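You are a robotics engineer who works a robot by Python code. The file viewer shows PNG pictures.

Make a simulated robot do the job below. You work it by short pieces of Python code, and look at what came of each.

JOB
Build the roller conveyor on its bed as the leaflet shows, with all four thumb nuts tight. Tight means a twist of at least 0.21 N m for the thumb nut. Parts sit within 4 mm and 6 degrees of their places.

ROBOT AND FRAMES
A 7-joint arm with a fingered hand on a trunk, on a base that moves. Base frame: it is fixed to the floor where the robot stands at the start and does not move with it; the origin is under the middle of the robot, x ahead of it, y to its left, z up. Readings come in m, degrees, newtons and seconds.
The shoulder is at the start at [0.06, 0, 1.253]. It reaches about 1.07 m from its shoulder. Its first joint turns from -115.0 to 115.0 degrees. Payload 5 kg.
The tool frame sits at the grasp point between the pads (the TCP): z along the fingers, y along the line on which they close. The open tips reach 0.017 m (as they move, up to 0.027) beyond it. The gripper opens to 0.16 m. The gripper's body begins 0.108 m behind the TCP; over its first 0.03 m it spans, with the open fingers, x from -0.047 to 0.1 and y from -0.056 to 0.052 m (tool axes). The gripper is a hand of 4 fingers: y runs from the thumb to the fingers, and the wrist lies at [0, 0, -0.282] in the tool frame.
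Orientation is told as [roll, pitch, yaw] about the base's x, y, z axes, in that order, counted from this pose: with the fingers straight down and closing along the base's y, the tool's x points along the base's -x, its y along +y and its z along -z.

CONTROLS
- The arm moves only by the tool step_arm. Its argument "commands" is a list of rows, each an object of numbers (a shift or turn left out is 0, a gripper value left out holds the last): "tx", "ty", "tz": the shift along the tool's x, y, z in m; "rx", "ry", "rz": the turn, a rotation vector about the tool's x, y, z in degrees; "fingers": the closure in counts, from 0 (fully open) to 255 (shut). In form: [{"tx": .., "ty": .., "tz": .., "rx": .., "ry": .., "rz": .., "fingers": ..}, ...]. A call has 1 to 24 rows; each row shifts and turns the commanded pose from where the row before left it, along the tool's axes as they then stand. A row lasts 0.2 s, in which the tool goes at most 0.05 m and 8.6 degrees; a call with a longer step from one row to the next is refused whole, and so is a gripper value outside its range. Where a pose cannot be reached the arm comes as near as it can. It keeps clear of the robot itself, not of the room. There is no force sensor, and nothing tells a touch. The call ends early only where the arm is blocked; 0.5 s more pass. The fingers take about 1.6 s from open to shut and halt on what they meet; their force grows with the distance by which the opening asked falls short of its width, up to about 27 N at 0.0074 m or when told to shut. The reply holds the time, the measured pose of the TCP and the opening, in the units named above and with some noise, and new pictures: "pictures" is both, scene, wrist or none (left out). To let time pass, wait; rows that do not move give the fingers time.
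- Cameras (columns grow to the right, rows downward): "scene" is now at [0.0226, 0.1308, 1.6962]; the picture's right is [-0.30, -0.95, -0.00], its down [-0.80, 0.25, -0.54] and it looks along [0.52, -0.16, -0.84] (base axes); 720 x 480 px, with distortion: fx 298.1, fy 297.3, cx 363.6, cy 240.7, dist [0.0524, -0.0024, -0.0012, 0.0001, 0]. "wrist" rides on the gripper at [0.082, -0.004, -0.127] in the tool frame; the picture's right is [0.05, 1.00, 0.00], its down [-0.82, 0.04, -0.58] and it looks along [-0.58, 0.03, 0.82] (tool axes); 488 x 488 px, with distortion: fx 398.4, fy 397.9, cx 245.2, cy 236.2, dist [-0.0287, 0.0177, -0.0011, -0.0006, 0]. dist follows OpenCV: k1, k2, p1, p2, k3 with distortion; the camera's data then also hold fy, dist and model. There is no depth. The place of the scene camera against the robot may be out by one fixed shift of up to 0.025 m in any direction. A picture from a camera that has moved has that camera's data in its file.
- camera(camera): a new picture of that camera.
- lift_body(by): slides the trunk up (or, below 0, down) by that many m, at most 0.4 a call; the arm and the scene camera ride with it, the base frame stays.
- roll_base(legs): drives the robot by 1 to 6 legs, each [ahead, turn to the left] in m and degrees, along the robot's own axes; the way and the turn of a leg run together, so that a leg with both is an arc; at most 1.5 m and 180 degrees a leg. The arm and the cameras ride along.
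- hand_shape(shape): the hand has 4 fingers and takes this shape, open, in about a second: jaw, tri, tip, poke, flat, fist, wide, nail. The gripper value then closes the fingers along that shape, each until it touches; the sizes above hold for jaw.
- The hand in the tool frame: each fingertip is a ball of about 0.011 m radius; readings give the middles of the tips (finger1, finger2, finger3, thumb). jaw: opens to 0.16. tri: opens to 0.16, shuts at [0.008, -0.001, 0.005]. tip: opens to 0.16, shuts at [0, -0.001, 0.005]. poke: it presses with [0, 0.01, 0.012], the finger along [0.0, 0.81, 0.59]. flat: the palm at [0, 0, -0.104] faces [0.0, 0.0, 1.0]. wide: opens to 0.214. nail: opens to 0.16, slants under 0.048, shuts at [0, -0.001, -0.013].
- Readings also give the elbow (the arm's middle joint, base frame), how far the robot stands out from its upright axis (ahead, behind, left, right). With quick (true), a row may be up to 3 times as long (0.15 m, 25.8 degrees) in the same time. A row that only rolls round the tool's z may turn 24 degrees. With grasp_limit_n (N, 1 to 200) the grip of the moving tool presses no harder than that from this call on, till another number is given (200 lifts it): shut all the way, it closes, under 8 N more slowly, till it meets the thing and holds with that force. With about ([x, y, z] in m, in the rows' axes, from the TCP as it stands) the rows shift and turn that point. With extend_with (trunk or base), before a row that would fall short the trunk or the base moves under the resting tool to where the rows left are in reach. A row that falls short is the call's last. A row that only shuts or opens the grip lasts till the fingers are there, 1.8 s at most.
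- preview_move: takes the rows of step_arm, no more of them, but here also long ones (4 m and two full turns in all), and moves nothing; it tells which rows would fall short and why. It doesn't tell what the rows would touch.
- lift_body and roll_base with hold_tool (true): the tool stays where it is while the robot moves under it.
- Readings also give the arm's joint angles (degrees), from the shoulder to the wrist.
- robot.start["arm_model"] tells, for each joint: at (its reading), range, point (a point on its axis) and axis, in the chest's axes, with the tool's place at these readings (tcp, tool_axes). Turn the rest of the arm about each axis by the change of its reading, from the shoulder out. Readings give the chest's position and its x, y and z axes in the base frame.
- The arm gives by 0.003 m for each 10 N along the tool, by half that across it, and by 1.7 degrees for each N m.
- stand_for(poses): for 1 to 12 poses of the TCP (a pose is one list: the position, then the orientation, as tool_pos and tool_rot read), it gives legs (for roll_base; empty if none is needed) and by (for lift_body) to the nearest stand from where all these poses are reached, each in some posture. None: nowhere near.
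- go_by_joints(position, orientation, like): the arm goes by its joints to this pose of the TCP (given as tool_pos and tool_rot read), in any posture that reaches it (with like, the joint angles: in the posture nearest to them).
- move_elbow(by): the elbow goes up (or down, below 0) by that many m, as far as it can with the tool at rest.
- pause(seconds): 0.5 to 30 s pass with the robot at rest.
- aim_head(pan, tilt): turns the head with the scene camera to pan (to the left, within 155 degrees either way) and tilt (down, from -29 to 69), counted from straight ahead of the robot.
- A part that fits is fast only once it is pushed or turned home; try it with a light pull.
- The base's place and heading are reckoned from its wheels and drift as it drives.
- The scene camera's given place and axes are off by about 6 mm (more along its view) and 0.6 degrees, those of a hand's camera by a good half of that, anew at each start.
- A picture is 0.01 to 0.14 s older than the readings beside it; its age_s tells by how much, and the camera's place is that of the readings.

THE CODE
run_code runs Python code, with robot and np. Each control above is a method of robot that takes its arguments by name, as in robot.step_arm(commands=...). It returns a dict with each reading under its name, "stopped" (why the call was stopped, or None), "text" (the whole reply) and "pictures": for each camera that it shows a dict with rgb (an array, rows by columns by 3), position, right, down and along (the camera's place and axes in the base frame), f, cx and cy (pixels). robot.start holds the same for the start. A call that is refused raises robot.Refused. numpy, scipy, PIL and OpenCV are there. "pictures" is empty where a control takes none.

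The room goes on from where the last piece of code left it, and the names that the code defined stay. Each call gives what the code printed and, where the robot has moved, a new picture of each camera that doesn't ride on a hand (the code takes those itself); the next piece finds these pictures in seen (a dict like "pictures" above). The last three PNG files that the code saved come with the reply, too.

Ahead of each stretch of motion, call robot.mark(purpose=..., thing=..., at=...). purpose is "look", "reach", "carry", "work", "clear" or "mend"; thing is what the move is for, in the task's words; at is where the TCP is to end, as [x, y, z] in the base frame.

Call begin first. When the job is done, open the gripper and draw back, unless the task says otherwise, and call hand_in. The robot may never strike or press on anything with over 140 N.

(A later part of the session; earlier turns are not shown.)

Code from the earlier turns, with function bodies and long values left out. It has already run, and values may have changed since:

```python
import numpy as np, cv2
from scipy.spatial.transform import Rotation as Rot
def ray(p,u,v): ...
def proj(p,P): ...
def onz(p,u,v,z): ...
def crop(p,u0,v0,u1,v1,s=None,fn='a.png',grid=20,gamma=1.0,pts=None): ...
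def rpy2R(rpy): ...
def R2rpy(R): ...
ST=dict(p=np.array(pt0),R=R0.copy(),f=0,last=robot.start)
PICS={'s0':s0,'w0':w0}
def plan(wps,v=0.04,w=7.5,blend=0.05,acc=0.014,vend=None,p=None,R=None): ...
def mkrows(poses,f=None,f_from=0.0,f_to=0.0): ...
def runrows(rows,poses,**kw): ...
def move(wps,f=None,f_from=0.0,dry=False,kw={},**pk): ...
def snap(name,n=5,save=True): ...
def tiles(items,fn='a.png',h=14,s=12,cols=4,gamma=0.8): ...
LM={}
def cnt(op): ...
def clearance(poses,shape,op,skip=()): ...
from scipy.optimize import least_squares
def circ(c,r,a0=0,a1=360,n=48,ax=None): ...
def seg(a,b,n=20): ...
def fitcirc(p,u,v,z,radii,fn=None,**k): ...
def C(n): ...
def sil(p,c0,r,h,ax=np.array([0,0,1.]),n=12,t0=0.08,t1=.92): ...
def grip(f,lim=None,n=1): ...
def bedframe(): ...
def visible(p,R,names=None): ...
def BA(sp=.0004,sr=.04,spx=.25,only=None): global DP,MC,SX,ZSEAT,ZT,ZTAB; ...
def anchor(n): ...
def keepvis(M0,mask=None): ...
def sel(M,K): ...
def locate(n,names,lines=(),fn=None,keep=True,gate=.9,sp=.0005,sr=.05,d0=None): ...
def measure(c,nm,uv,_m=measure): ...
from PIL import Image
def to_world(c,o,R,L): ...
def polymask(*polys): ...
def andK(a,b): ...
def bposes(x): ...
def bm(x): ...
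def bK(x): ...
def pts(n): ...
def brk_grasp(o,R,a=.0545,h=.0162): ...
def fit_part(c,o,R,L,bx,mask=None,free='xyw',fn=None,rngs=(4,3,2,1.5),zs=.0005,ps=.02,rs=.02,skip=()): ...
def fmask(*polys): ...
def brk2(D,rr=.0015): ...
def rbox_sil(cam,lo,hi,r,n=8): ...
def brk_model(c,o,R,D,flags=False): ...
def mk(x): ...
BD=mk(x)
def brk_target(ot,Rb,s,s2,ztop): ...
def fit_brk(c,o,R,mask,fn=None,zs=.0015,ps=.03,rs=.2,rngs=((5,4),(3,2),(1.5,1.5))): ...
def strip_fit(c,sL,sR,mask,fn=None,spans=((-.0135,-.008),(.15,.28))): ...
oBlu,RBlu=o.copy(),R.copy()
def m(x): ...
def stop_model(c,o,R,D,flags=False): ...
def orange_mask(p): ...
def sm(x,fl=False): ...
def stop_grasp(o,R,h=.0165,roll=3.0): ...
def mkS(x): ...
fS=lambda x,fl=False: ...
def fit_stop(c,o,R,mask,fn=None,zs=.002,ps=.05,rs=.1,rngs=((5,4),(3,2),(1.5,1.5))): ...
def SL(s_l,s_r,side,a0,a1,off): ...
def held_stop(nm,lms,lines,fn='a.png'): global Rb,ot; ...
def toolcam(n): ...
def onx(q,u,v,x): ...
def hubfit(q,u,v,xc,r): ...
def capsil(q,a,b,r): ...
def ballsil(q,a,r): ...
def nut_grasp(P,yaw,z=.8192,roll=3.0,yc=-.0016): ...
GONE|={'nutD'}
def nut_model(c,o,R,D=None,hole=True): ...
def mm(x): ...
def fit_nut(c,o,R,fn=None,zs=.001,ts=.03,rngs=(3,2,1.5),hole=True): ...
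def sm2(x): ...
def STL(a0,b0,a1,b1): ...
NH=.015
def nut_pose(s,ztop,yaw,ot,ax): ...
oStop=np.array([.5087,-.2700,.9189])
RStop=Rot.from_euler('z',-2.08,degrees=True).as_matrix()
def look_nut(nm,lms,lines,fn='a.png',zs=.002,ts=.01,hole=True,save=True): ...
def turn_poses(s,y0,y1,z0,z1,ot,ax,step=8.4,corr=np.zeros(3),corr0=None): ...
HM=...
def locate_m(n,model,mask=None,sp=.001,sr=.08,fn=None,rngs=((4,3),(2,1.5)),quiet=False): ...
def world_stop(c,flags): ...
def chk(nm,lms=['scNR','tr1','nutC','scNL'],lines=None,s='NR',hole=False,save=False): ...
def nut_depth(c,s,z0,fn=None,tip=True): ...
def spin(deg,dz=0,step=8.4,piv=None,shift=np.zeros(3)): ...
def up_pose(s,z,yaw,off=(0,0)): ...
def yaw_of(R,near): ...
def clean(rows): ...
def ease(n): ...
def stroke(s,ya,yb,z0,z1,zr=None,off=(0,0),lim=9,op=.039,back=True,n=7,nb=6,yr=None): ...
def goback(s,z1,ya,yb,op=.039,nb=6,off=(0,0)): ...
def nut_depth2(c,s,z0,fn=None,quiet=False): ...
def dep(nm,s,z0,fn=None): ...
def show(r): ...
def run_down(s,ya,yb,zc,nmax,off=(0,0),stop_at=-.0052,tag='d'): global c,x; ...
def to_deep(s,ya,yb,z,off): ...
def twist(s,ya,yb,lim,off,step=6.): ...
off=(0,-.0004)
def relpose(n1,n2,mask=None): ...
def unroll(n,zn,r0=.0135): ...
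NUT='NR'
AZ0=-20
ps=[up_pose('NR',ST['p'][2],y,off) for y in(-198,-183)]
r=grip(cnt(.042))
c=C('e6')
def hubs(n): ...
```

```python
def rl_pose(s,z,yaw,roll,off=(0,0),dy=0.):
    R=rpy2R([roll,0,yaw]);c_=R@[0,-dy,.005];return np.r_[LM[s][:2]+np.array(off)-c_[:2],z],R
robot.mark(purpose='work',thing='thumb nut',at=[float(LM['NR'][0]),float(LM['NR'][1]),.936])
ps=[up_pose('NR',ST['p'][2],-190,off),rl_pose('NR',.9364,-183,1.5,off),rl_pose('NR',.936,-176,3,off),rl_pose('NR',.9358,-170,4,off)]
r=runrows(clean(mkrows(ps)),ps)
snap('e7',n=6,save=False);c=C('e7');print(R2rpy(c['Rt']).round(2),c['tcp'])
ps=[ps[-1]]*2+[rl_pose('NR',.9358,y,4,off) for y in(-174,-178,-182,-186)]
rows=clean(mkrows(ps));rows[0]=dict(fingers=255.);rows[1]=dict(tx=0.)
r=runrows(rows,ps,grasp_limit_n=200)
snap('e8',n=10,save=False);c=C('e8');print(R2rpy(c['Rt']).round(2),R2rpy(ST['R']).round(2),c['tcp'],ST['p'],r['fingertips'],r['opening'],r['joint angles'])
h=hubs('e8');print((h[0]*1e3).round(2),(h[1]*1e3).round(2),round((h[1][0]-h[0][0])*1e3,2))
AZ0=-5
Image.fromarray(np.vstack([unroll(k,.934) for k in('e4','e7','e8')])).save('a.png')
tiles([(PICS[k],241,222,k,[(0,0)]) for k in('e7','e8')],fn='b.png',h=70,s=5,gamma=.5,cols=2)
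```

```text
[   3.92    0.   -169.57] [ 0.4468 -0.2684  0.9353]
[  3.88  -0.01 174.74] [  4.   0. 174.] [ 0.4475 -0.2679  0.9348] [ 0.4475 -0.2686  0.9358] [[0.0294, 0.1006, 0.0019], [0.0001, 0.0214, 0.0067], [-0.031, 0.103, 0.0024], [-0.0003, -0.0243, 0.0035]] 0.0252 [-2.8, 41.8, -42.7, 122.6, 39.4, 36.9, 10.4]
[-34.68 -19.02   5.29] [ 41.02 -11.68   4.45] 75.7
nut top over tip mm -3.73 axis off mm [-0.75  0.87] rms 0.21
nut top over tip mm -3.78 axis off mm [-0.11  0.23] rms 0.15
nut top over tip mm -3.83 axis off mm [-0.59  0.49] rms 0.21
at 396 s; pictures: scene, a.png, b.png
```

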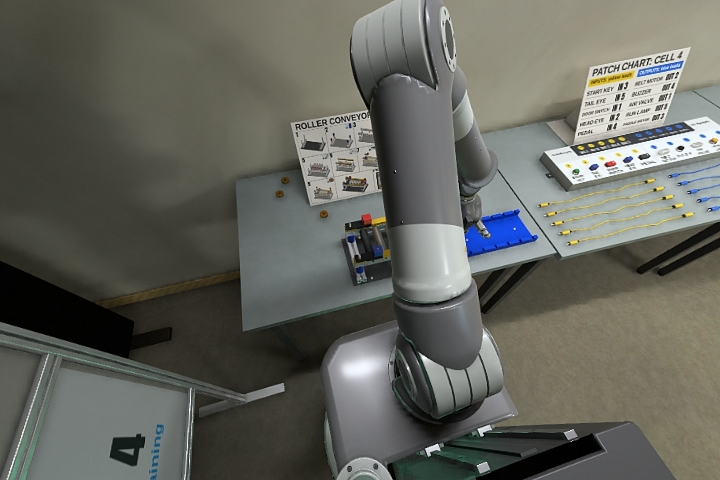

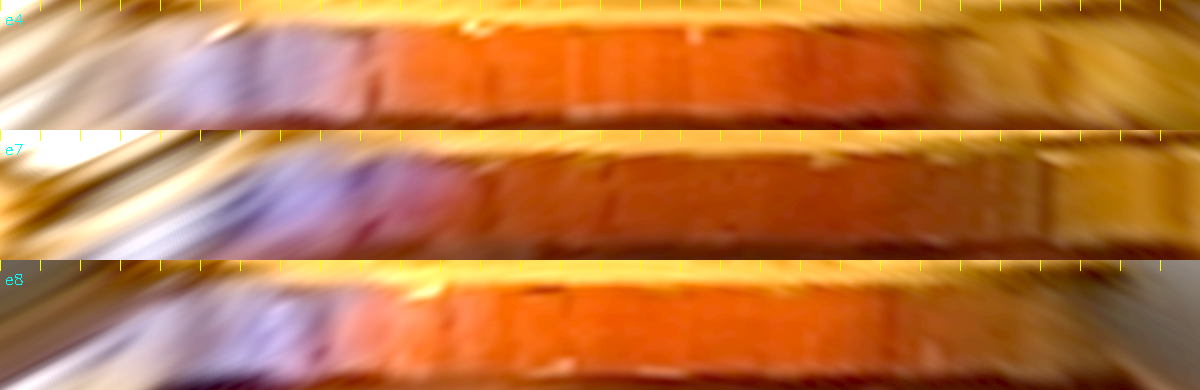

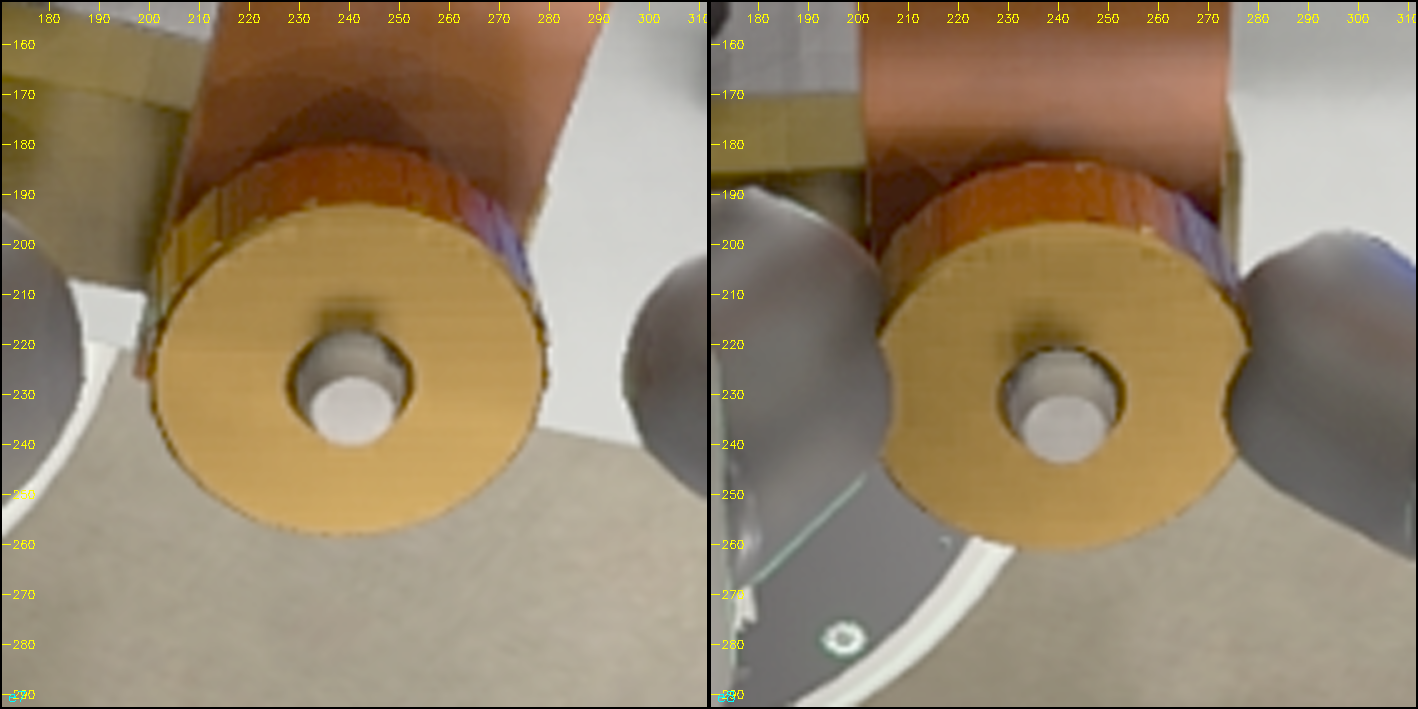

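```python
ps=[rl_pose('NR',.9362,y,4,off) for y in(-189,-192)];r=runrows(clean(mkrows(ps)),ps)
snap('e9',n=10,save=False);c=C('e9');print(R2rpy(c['Rt']).round(2),R2rpy(ST['R']).round(2),c['tcp'],ST['p'],r['fingertips'],r['opening'],r['joint angles'])
h=hubs('e9');print((h[0]*1e3).round(2),(h[1]*1e3).round(2),round((h[1][0]-h[0][0])*1e3,2))
def unroll(n,zn):
    c=C(n);x=nut_depth(c,NUT,zn);A=np.radians(np.arange(AZ0-75,AZ0+75,.125));Z=np.arange(.001,-.0105,-.0001)
    P=np.stack(np.broadcast_arrays(x[0]+.0151*np.cos(A)[None],x[1]+.0151*np.sin(A)[None],x[2]+Z[:,None]),-1)
    uv=proj(c,P.reshape(-1,3)).reshape(len(Z),len(A),2).astype(np.float32);g=cv2.remap(c['rgb'][...,0].astype(np.float32),uv[...,0],uv[...,1],cv2.INTER_CUBIC)
    g=np.log(np.maximum(g,3));g=g-cv2.blur(g,(120,1));im=np.repeat(np.clip(128+g*700,0,255).astype(np.uint8)[...,None],3,2)
    pr=g[30:85].mean(0);im=np.vstack([im,np.repeat(np.repeat(np.clip(128+pr*1000,0,255).astype(np.uint8)[None,:,None],3,2),25,0)]).copy()
    for a in range(0,len(A),40):cv2.line(im,(a,0),(a,10),(255,255,0),1)
    cv2.putText(im,n,(4,24),0,.5,(0,255,255),1);return im
Image.fromarray(np.vstack([unroll(k,.934) for k in('e0','e1','e3','e4','e6','e7','e8','e9')])).save('a.png')
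```

```text
[  3.84   0.03 168.89] [  4.   0. 168.] [ 0.4484 -0.2679  0.9354] [ 0.4475 -0.2686  0.9362] [[0.0294, 0.0972, 0.004], [0.0001, 0.0214, 0.0067], [-0.031, 0.103, 0.0024], [-0.0003, -0.0243, 0.0035]] 0.0252 [-4.3, 42.7, -44.4, 122.3, 40.0, 38.5, 15.3]
[-34.69 -19.02   5.28] [ 41.18 -11.67   4.44] 75.87
nut top over tip mm -3.7 axis off mm [-1.08 -0.38] rms 0.21
nut top over tip mm -3.73 axis off mm [-0.9   1.05] rms 0.23
nut top over tip mm -3.44 axis off mm [-0.68  0.3 ] rms 0.22
nut top over tip mm -3.73 axis off mm [-0.75  0.87] rms 0.21
nut top over tip mm -3.51 axis off mm [-0.58  0.12] rms 0.23
nut top over tip mm -3.78 axis off mm [-0.11  0.23] rms 0.15
nut top over tip mm -3.83 axis off mm [-0.59  0.49] rms 0.21
nut top over tip mm -3.81 axis off mm [-0.66  0.46] rms 0.24
at 397 s; pictures: scene, a.png
```

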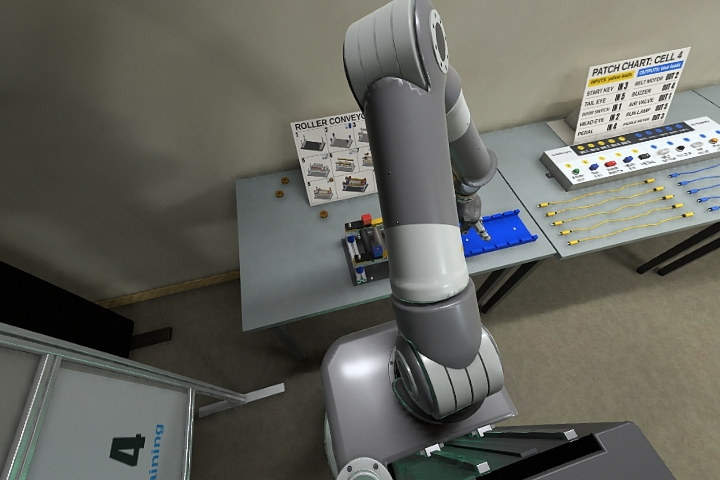

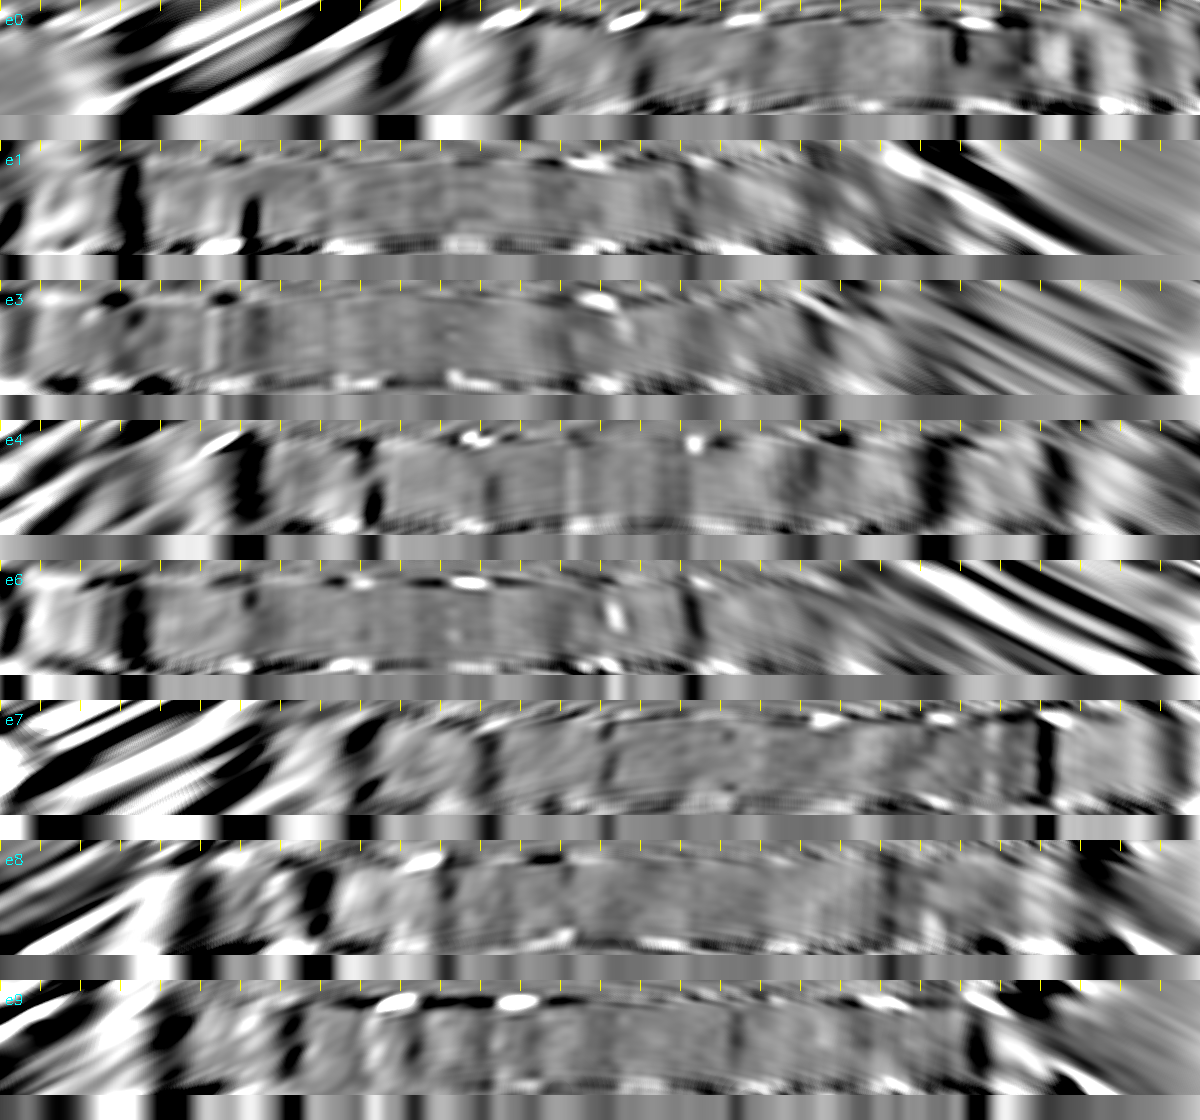

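```python
ps=[rl_pose('NR',.9366,y,4,off) for y in(-196,-200)];r=runrows(clean(mkrows(ps)),ps)
snap('e10',n=10,save=False);c=C('e10');print(R2rpy(c['Rt']).round(2),R2rpy(ST['R']).round(2),c['tcp'],ST['p'],r['fingertips'],r['opening'],r['joint angles'])
h=hubs('e10');print((h[0]*1e3).round(2),(h[1]*1e3).round(2),round((h[1][0]-h[0][0])*1e3,2))
Image.fromarray(np.vstack([unroll(k,.934) for k in('e7','e8','e9','e10')])).save('a.png')
tiles([(PICS[k],241,222,k,[(0,0)]) for k in('e9','e10')],fn='b.png',h=70,s=5,gamma=.5,cols=2)
```

```text
[  3.76   0.27 160.73] [  4.   0. 160.] [ 0.4505 -0.268   0.9348] [ 0.4475 -0.2686  0.9366] [[0.0294, 0.0972, 0.004], [0.0001, 0.0214, 0.0067], [-0.031, 0.103, 0.0024], [-0.0003, -0.0243, 0.0035]] 0.0253 [-5.9, 44.1, -46.5, 121.7, 41.2, 40.5, 21.9]
[-34.34 -19.04   5.3 ] [ 40.83 -11.73   4.44] 75.17
nut top over tip mm -3.78 axis off mm [-0.11  0.23] rms 0.15
nut top over tip mm -3.83 axis off mm [-0.59  0.49] rms 0.21
nut top over tip mm -3.81 axis off mm [-0.66  0.46] rms 0.24
nut top over tip mm -3.89 axis off mm [-0.7   1.61] rms 0.14
at 398 s; pictures: scene, a.png, b.png
```

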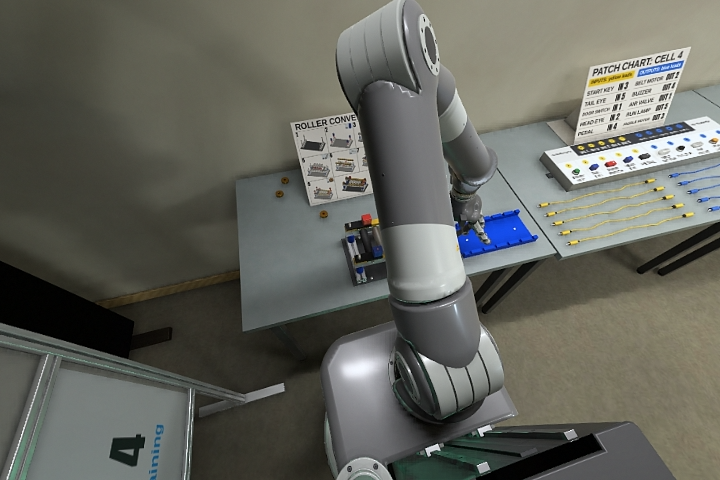

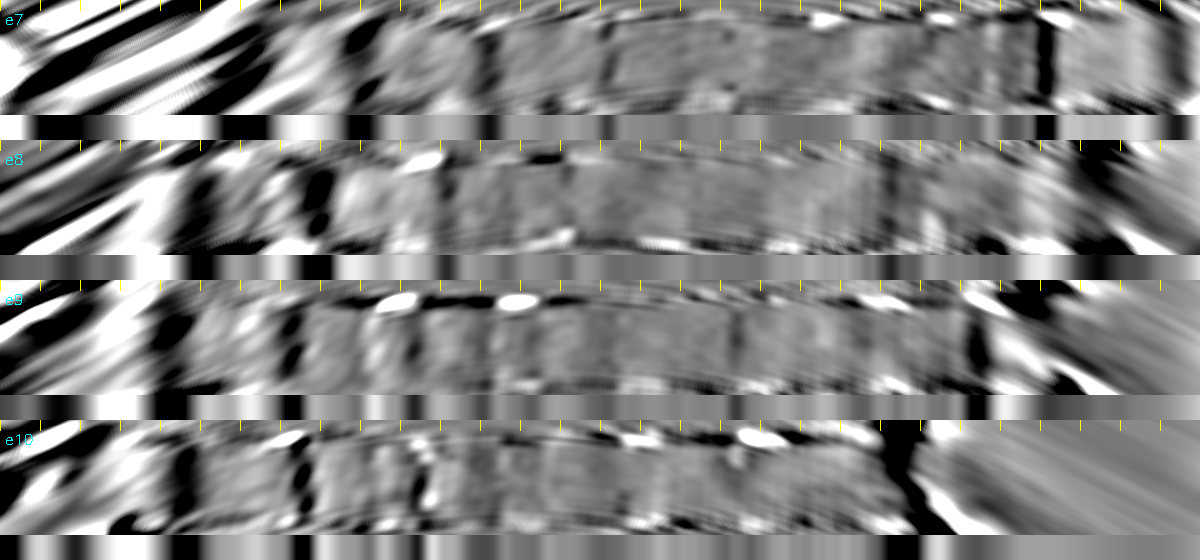

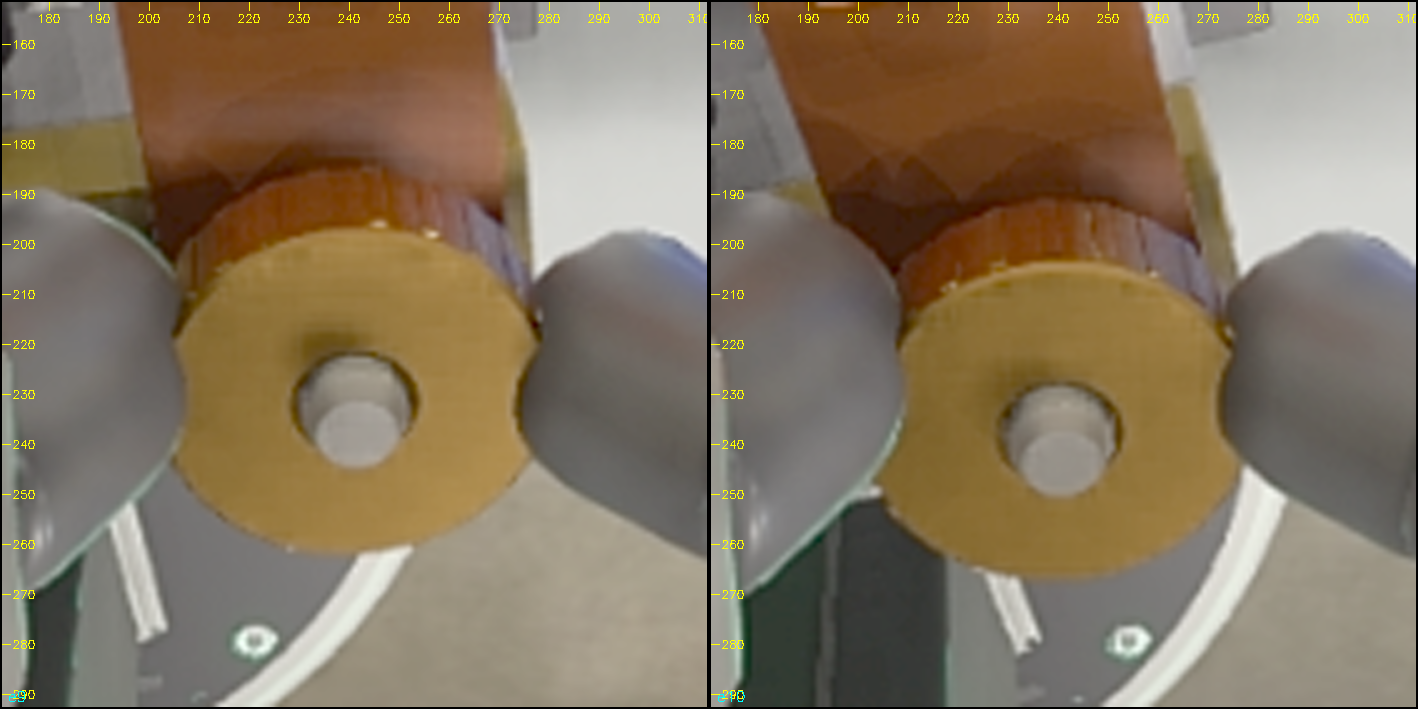

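```python
robot.mark(purpose='clear',thing='thumb nut',at=[float(LM['NR'][0]),float(LM['NR'][1]),.98])
r=grip(cnt(.042))
snap('e11',n=10,save=False);c=C('e11');print(R2rpy(c['Rt']).round(2),c['tcp'],r['joint angles'])
relpose('e10','e11')
Image.fromarray(np.vstack([unroll(k,.934) for k in('e6','e9','e10','e11')])).save('a.png')
```

```text
[[0.0301, 0.1209, -0.0112], [0.0001, 0.032, 0.0061], [-0.0294, 0.1232, -0.0127], [0.0001, -0.0343, 0.0047]]
[  3.82   0.12 160.4 ] [ 0.448  -0.2673  0.9356] [-6.1, 44.0, -46.7, 122.0, 41.1, 40.6, 22.2]
e10 -> e11 shift mm [-0.8   4.32  2.02] turn deg [-0.855  0.302 -0.901] n 62 med px 0.729
nut top over tip mm -3.51 axis off mm [-0.58  0.12] rms 0.23
nut top over tip mm -3.81 axis off mm [-0.66  0.46] rms 0.24
nut top over tip mm -3.89 axis off mm [-0.7   1.61] rms 0.14
nut top over tip mm -3.69 axis off mm [-0.06  0.99] rms 0.14
at 399 s; pictures: scene, a.png
```

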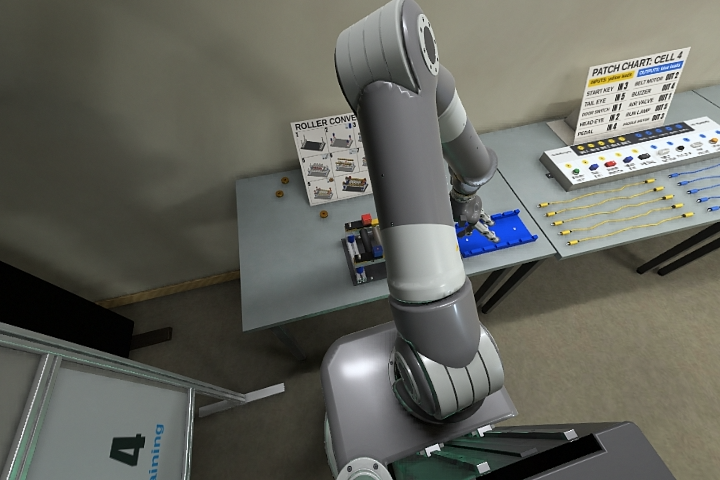

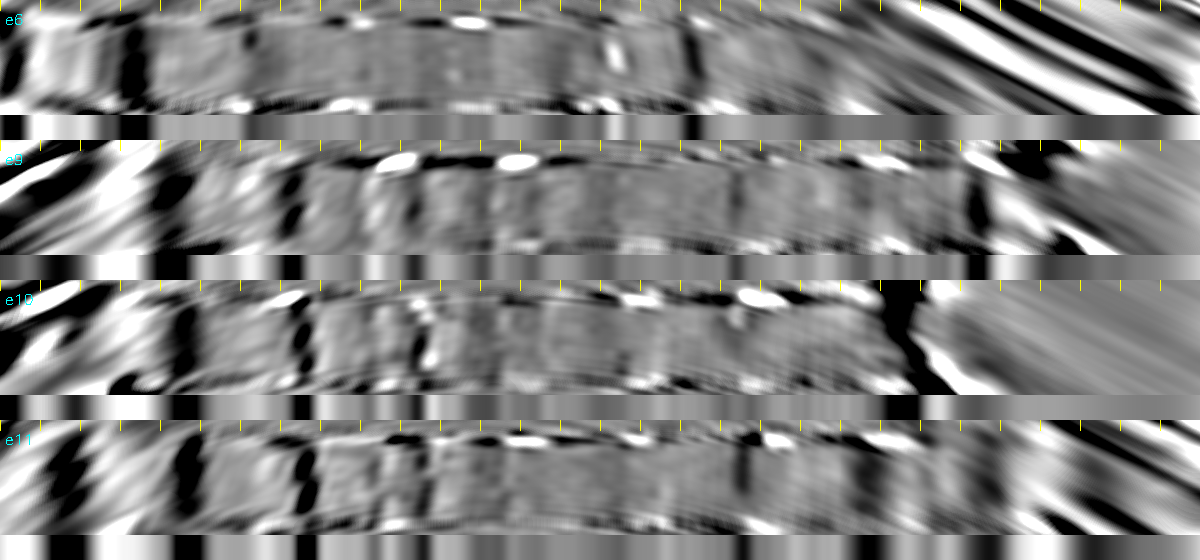

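```python
def show(r): print('t',r['clock'],'pos',r['tool_pos'],'rot',r['tool_rot'],'open',r['opening'],'q',r['joint angles'],'chest z',r['chest position'][2],'stopped',r['stopped'])
OBST=[(oStop,RStop,(-.075,-.014,-.006),(.075,.014,0)),(oStop,RStop,(-.0205,-.006,0),(.0205,.006,.025))]
for o_ in(np.array([.5806,.0171,.9186]),np.array([.4576,.0206,.9186])):
    R_=Rot.from_euler('z',-92.3,degrees=True).as_matrix();OBST+=[(o_,R_,(-.014,-.013,-.011),(.07,.013,0)),(o_,R_,(.0425,-.011,0),(.07,.011,.029))]
ob_,ex_,ey_=bedframe();Rbed=np.c_[ex_,ey_,[0,0,1.]]
OBST+=[(ob_,Rbed,(-.072,-.165,.80),(.072,.165,.9135)),(ob_,Rbed,(-.097,-.18,.80),(.097,.18,.834))]
def handpts2(op,shut=False):
    S_=[]
    def cap(a,b,r,n=6):
        for t in np.linspace(0,1,n):S_.append(list(np.array(a)*(1-t)+np.array(b)*t)+[r])
    f=op/2+.0105;t=-op/2-.0125
    cap((0,f,.0075),(0,f+.0185,-.012),.0108);cap((0,f+.0185,-.012),(0,.054+op*.15,-.051),.0125);cap((0,.054+op*.15,-.051),(0,.04,-.11),.014)
    cap((0,t,.007),(0,t-.010,-.019),.0125);cap((0,t-.010,-.019),(0,-.054-op*.2,-.047),.0145);cap((0,-.054-op*.2,-.047),(0,-.04,-.11),.016)
    for x in(-.03,.03):
        cap((x,.124,-.013),(x,.042,-.11),.013,9);cap((x,.095,.006),(x,.07,-.06),.012,6);cap((x,.095,.006),(x,.124,-.013),.012,4)
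    for x in(-.03,0,.03,.06,.083):
        for y in(-.036,0,.036):S_.append([x,y,-.126,.02])
    return np.array(S_)
def clear2(poses,op,skip=()):
    Hs=handpts2(op);best=clearance(poses,'tip',op,skip);best.pop('minz')
    for p,R in poses:
        Q=Hs[:,:3]@R.T+p
        for nm,(o_,R_,lo,hi) in zip(('stop','fin','redP','redC','bluP','bluC','conv','bed'),OBST):
            L=(Q-o_)@R_;d=np.linalg.norm(np.maximum(np.maximum(np.array(lo)-L,L-np.array(hi)),0),axis=1)-Hs[:,3];best[nm]=round(min(best.get(nm,9),float(d.min())),4)
    return best
anchor('e11')
pg,Rg=nut_grasp(LM['nutC'],-214,z=.8195)
wps=[(ST['p']+[0.0,0,.05],None),(np.r_[pg[0]-.006,pg[1]-.006,.985],Rg),(np.r_[pg[:2],.852],Rg)]
kk=dict(blend=[.016,.05],v=.046)
ps=plan(wps,**kk);print(len(ps),clear2(ps[2:]+[(pg,Rg)],.042));move(wps,dry=True,**kk)
```

```text
17 {'NR': 0.032, 'NL': 0.158, 'FR': 0.063, 'FL': 0.048, 'leaf': 0.019, 'stop': 0.0504, 'fin': 0.0299, 'redP': 0.0366, 'redC': 0.0275, 'bluP': 0.1163, 'bluC': 0.1077, 'conv': 0.0384, 'bed': 0.0151}
17 every row is in reach
fingertips at the last pose, as now bent (base frame): [[0.694, -0.039, 0.869], [0.719, 0.051, 0.847], [0.643, -0.007, 0.871], [0.756, 0.105, 0.846]]
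at 399 s; pictures: scene
```

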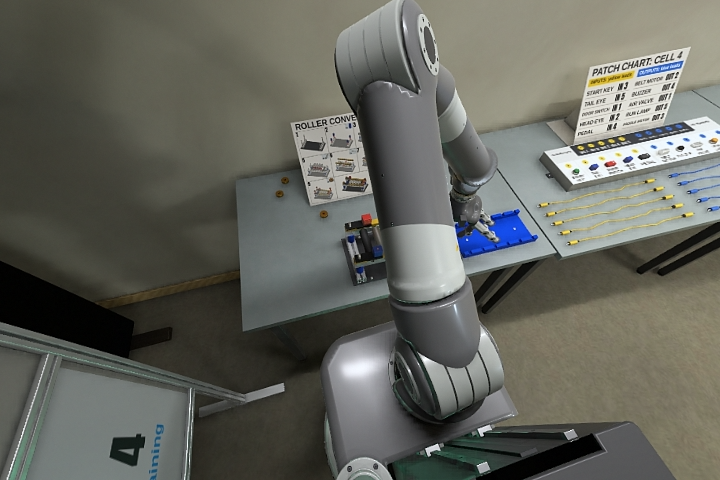

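```python
robot.mark(purpose='reach',thing='thumb nut',at=[float(a) for a in pg])
move(wps,**kk)
snap('w19');c=C('w19');print(c['tcp'],R2rpy(c['Rt']))
uv,x,rms=fitcirc(c,*proj(c,LM['nutC']),.8145,[.0146,.0048],rngs=(5,3,2,1.5),fn='a.png');print(uv,x,rms)
```

```text
t 403.2 pos [0.7371, 0.0777, 0.8514] rot [3.1, -0.3, 145.8] open 0.0428 q [-34.4, 75.5, -48.3, 71.5, 36.0, 69.2, 84.5] chest z 1.2535 stopped None
[0.7366 0.0776 0.8516] [  3.172   -0.3103 145.838 ]
[230.4573 185.8465] [0.7371 0.0805 0.0147 0.0048] 0.3411437754039442
at 403 s; pictures: scene, w19.png, a.png
```

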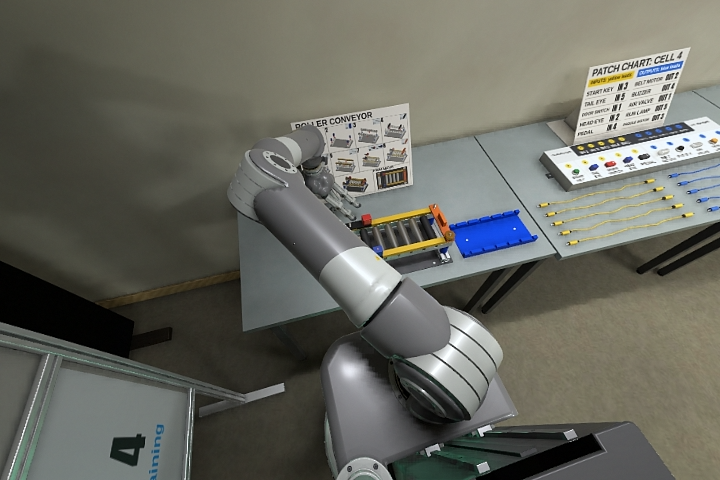

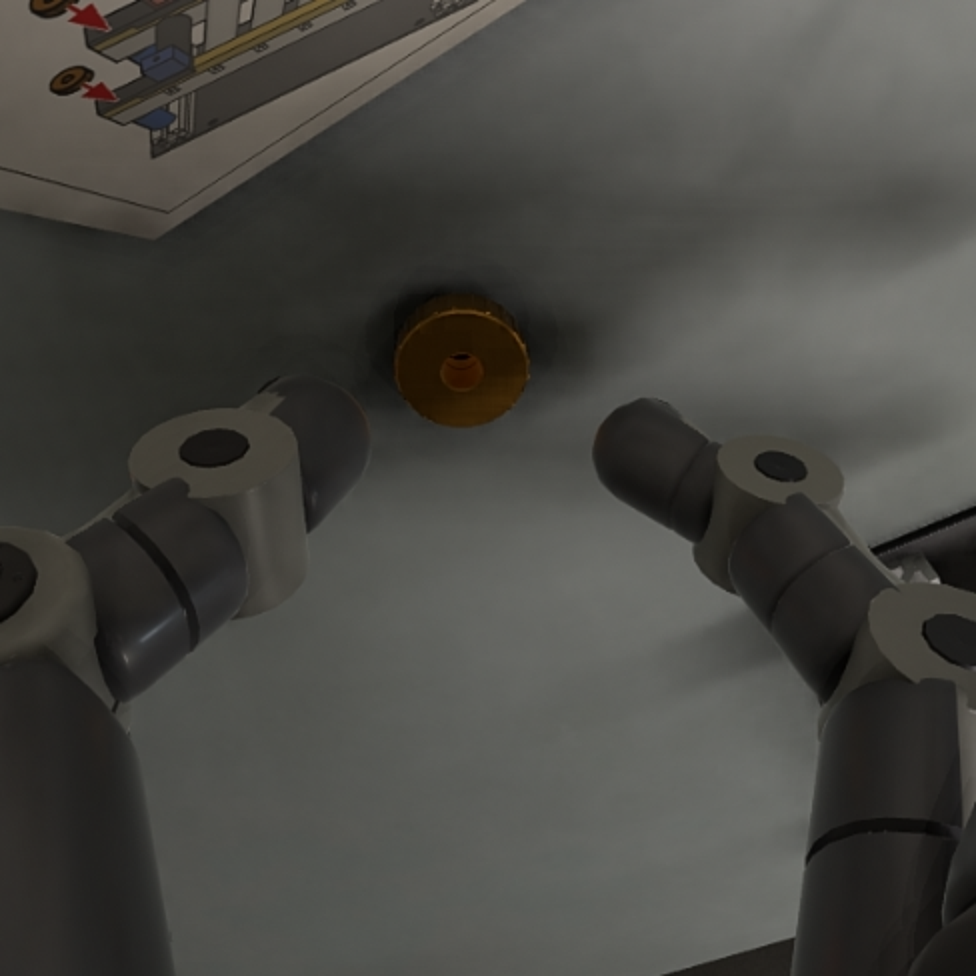

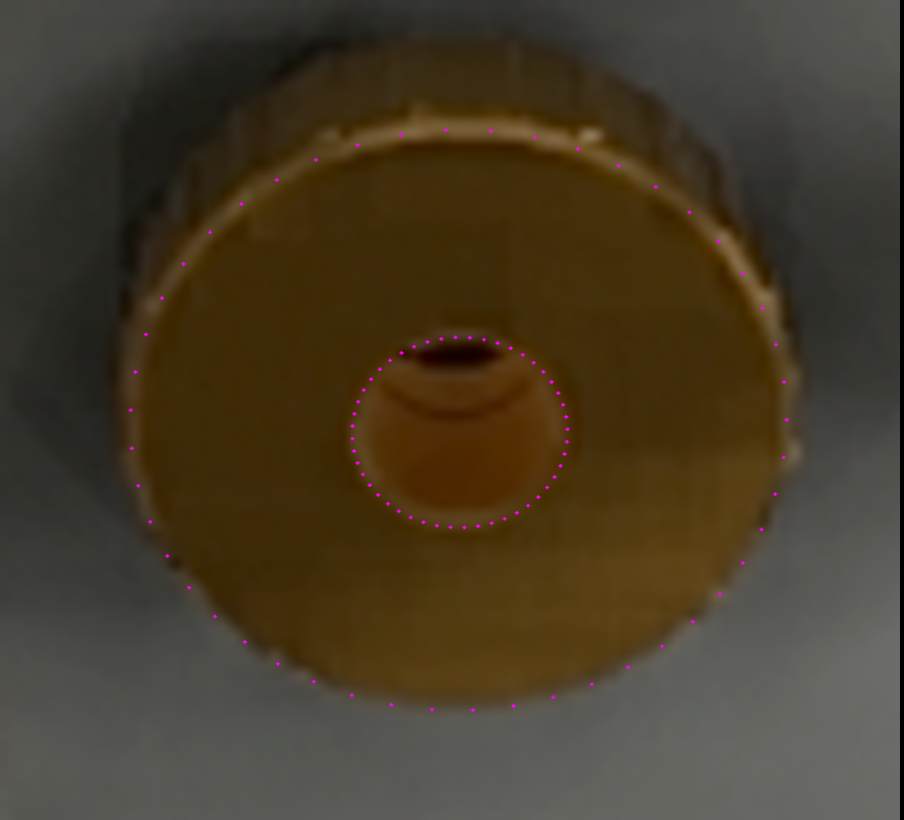

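```python
anchor('w19');pg,Rg=nut_grasp(np.r_[x[:2],.8145],-214,z=.8190,yc=-.0005);print(pg,ST['p'])
move([(pg+[0,0,.012],Rg),(pg,Rg)],v=.014,acc=.005,vend=.002,f=cnt(.038),blend=.006)
snap('k19',save=False);c=C('k19');print(c['tcp'],ST['last']['fingertips'])
o,R=fit_nut(c,np.r_[x[:2],.8145],np.eye(3),ts=.001,zs=.0004,hole=False,rngs=(4,3,2,1.5),fn='a.png')
```

```text
[0.7369 0.0803 0.819 ] [0.7366 0.0776 0.8516]
t 404.7 pos [0.7377, 0.0805, 0.8209] rot [3.0, 0.4, 145.9] open 0.0384 q [-34.0, 78.4, -47.1, 70.0, 38.2, 66.3, 85.7] chest z 1.2535 stopped None
[0.7373 0.0809 0.821 ] [[0.0303, 0.1216, -0.0121], [0.0002, 0.0286, 0.0061], [-0.0301, 0.1244, -0.0144], [0.0, -0.0324, 0.0042]]
nut top [0.737  0.0806 0.8151] tilt deg [0. 0.] rms 0.36 in tool [-0.12  0.08  5.94] axis in tool [0.2 3. ]
at 405 s; pictures: scene, a.png
```

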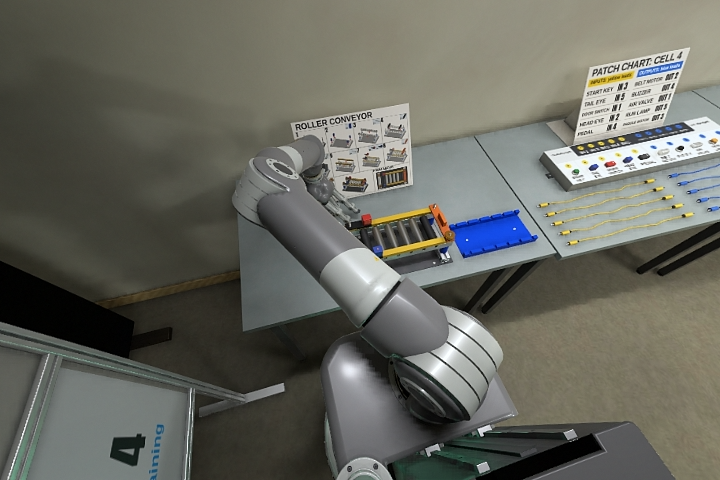

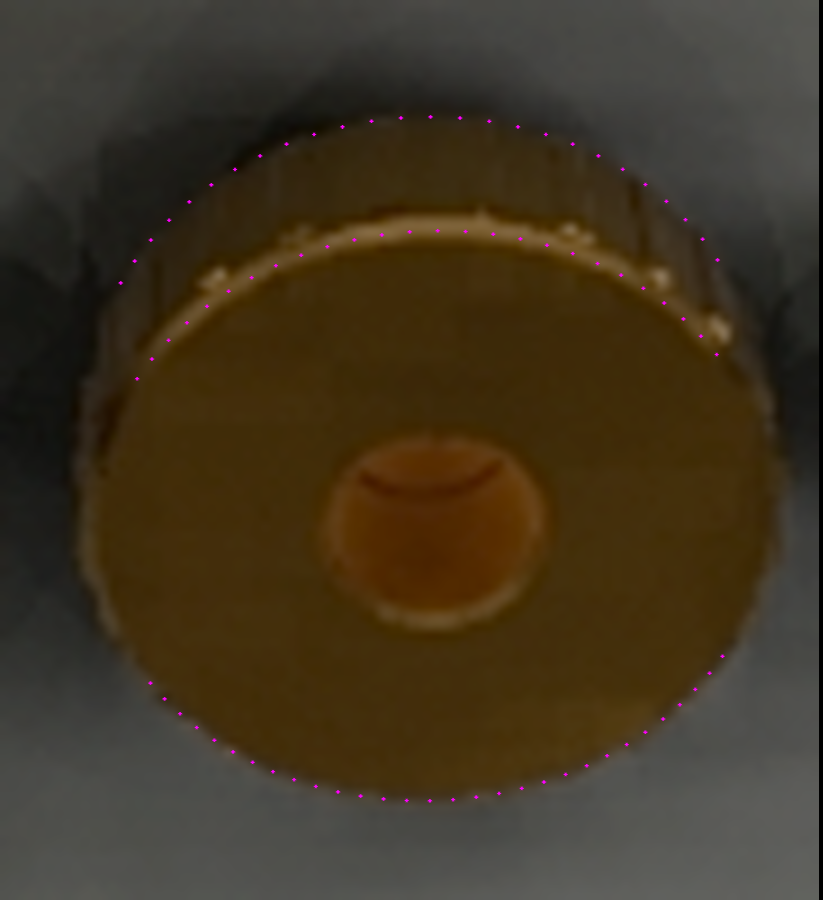

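```python
grip(255,lim=9,n=1)
snap('g19',save=False);c=C('g19');print(c['tcp'])
o,R=fit_nut(c,np.r_[o[:2],c['tcp'][2]-.0055],np.eye(3),ts=.001,zs=.0004,hole=False,rngs=(4,3,2,1.5))
tiles([(PICS[k],241,222,k,[(0,0)]) for k in('g18','g19')],fn='a.png',h=55,s=6,gamma=.5)
ot=c['Rt'].T@(o-c['tcp']);Rb=c['Rt'].T.copy();nax=Rb[:,2].copy();GONE|={'nutC'}
ph,Rh=nut_pose('NL',ZT+NH+.011,-217,ot,nax);print(ph,R2rpy(Rh))
p0=ST['p'].copy()
wps=[(p0+[0,0,.025],None),(p0+[-.012,0,.175],None),(np.r_[ph[0]+.014,ph[1]+.003,.992],Rh),(ph,Rh)]
kk=dict(blend=[.01,.06,.018],v=.038,acc=.006,vend=.004)
ps=plan(wps,**kk);print(len(ps),clear2(ps,.028));move(wps,dry=True,**kk)
```

```text
t 406.2 pos [0.7375, 0.0799, 0.8204] rot [3.0, 0.4, 145.9] open 0.027 q [-33.9, 78.4, -47.1, 70.0, 38.3, 66.2, 85.7] chest z 1.2535 stopped None
[[0.0299, 0.1125, -0.0054], [-0.0007, 0.023, 0.0068], [-0.0296, 0.1131, -0.0048], [0.0005, -0.025, 0.0038]]
[0.7375 0.0809 0.8204]
nut top [0.7371 0.0805 0.8152] tilt deg [0. 0.] rms 0.18 in tool [-0.19  0.31  5.21] axis in tool [0.3 2.9]
[0.4586 0.0216 0.9688] [  2.9289   0.2774 143.0071]
20 {'NR': 0.169, 'NL': 0.019, 'FR': 0.204, 'FL': 0.038, 'leaf': 0.02, 'stop': 0.162, 'fin': 0.1787, 'redP': 0.0333, 'redC': 0.0324, 'bluP': 0.0303, 'bluC': 0.0168, 'conv': 0.0345, 'bed': 0.0159}
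20 every row is in reach
fingertips at the last pose, as now bent (base frame): [[0.415, -0.086, 0.978], [0.444, 0.003, 0.963], [0.367, -0.05, 0.978], [0.473, 0.041, 0.962]]
at 406 s; pictures: scene, a.png
```

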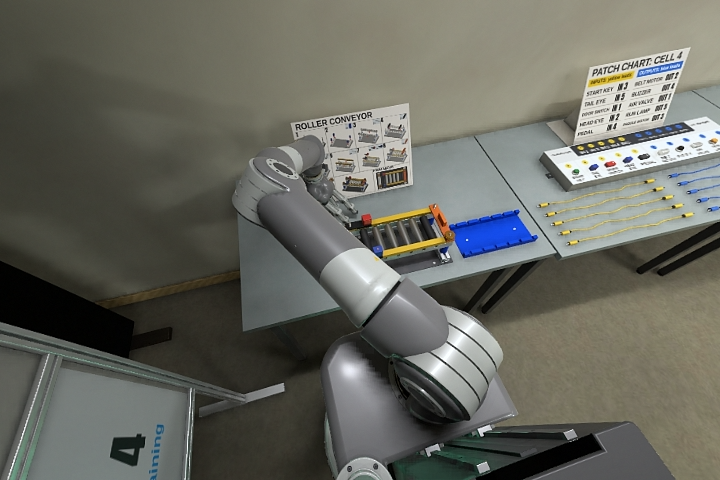

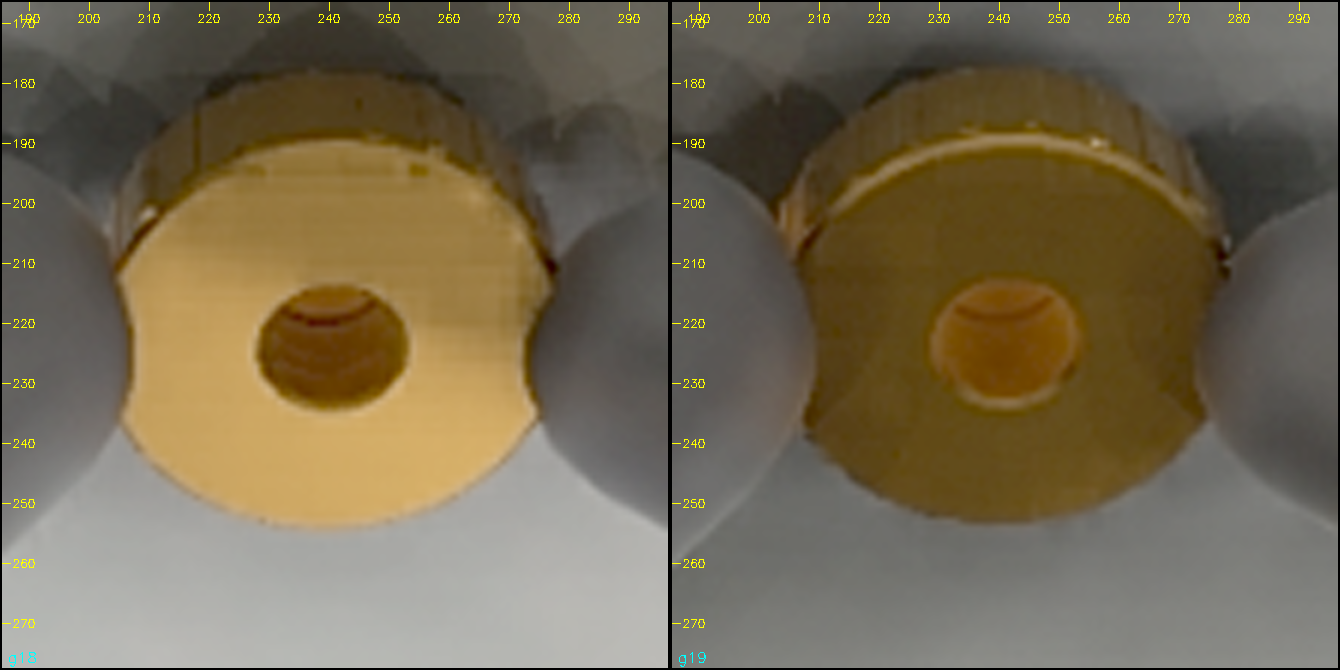

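```python
robot.mark(purpose='carry',thing='thumb nut',at=[float(LM['NL'][0]),float(LM['NL'][1]),.944])
move(wps,**kk)
snap('h19',n=8);c=C('h19');print(c['tcp'],R2rpy(c['Rt']),ST['last']['fingertips'])
print({k:proj(c,LM[k]).round().tolist() for k in visible(c['tcp'],c['Rt'],[k for k in LM if k not in GONE])})
```

```text
t 410.7 pos [0.4563, 0.0208, 0.9673] rot [2.9, 0.4, 143.1] open 0.0261 q [-58.1, 40.5, -59.8, 133.2, 43.0, 46.5, 71.4] chest z 1.2536 stopped None
[0.4567 0.0212 0.9682] [  2.9425   0.2986 143.0375] [[0.0298, 0.0951, 0.0045], [-0.0007, 0.023, 0.0068], [-0.0293, 0.0943, 0.0038], [0.0007, -0.0236, 0.004]]
{'scNL': [288.0, 99.0]}
at 411 s; pictures: scene, h19.png
```

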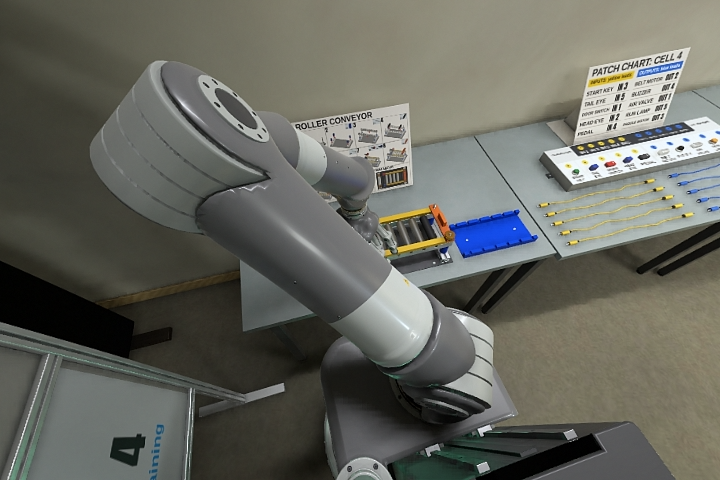

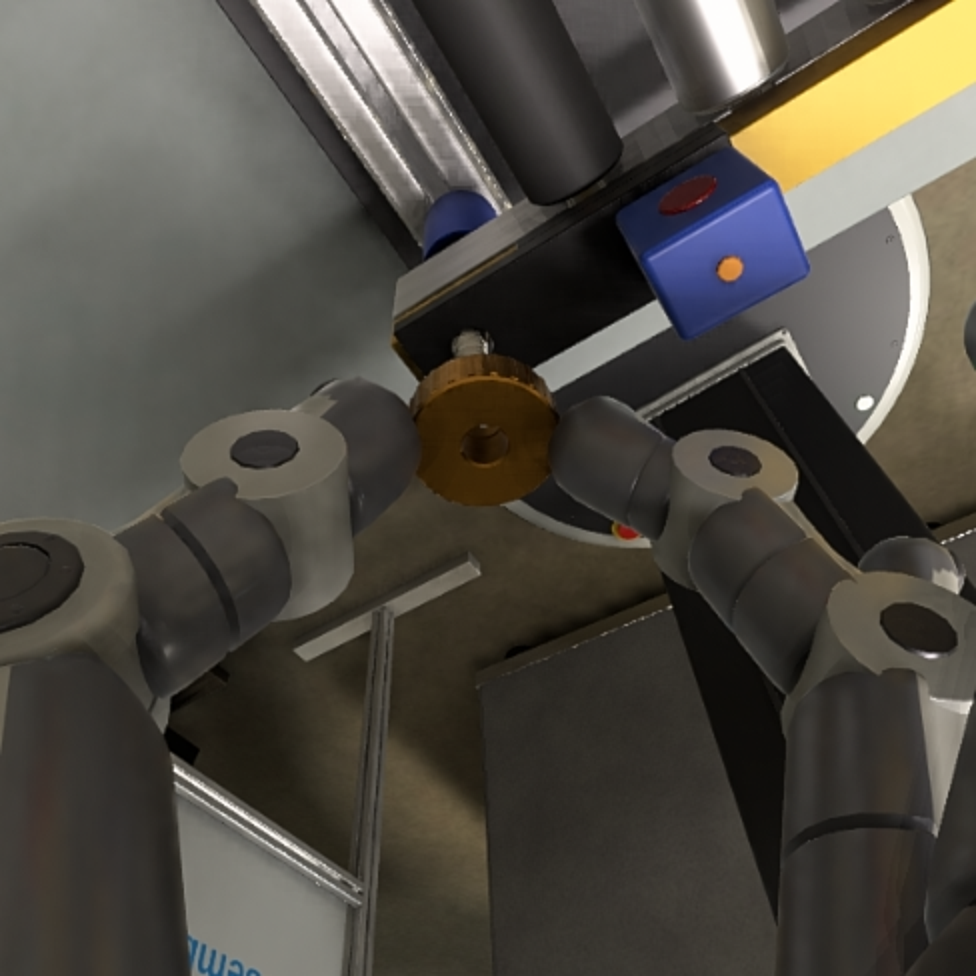

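```python
c16=C('r16');uvl=measure(c16,'led',np.array([249.2,251.2]))[0];LEDOLD=LM['led'].copy()
oB=np.array([.4576,.0206,.9186]);RB=Rot.from_euler('z',-92.4,degrees=True).as_matrix()
led_loc=RBlu.T@(LEDOLD-oBlu);print('led in bracket',led_loc*1e3)
LM['led']=onz(c16,*uvl,oB[2]+led_loc[2]);print(LM['led'],RB.T@(LM['led']-oB)*1e3);GONE.discard('led')
BE=lambda a0,b0,a1,b1,o=oB,R=RB:(o+R@[a0,b0,0],o+R@[a1,b1,0])
linesNL=[SL('NL','NR',-1,.085,.15,(-.0008,-.0002)),BE(.012,-.013,.04,-.013)]
c=locate('h19',['led'],linesNL,sp=.0008,keep=False,fn='c.png')
o,R=fit_nut(c,c['tcp']+c['Rt']@ot,c['Rt']@Rb,ts=.005,zs=.0005,hole=False,rngs=(4,3,2,1.5));print('stud - nut',((LM['NL']-o)*1e3).round(2))
M=brk_model(c,oB,RB,BD);K=andK(brk_model(c,oB,RB,BD,True),keepvis(M))
P=np.vstack([m[1] for m in sel(M,K)]+[s[0] for s in sil(c,np.r_[LM['NL'][:2],.919],.004,.018)]+[circ(np.r_[LM['NL'][:2],.919],.004,n=20)[0]]+[seg(*l)[0] for l in linesNL])
crop(c,190,60,420,215,s=6,fn='b.png',gamma=.5,pts=proj(c,P));crop(c,210,150,270,200,s=16,fn='a.png',gamma=.5,pts=proj(c,P))
```

```text
led in bracket [55.8715  0.0547 29.0309]
[ 0.4553 -0.0356  0.9476] [56.2911  0.1025 29.0309]
h19 tcp [0.4574 0.0208 0.9673] [  2.96   0.3  142.99] d [ 0.69 -0.38 -0.94] [-0.02  0.01 -0.05] {'led': [-0.1, -1.6]} [-0.36, 0.15]
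nut top [0.457  0.02   0.9621] tilt deg [-0.4  0.1] rms 0.23 in tool [0.19 0.63 5.24] axis in tool [-0.   3.1]
stud - nut [  1.12   1.27 -24.32]
at 411 s; pictures: c.png, b.png, a.png
```

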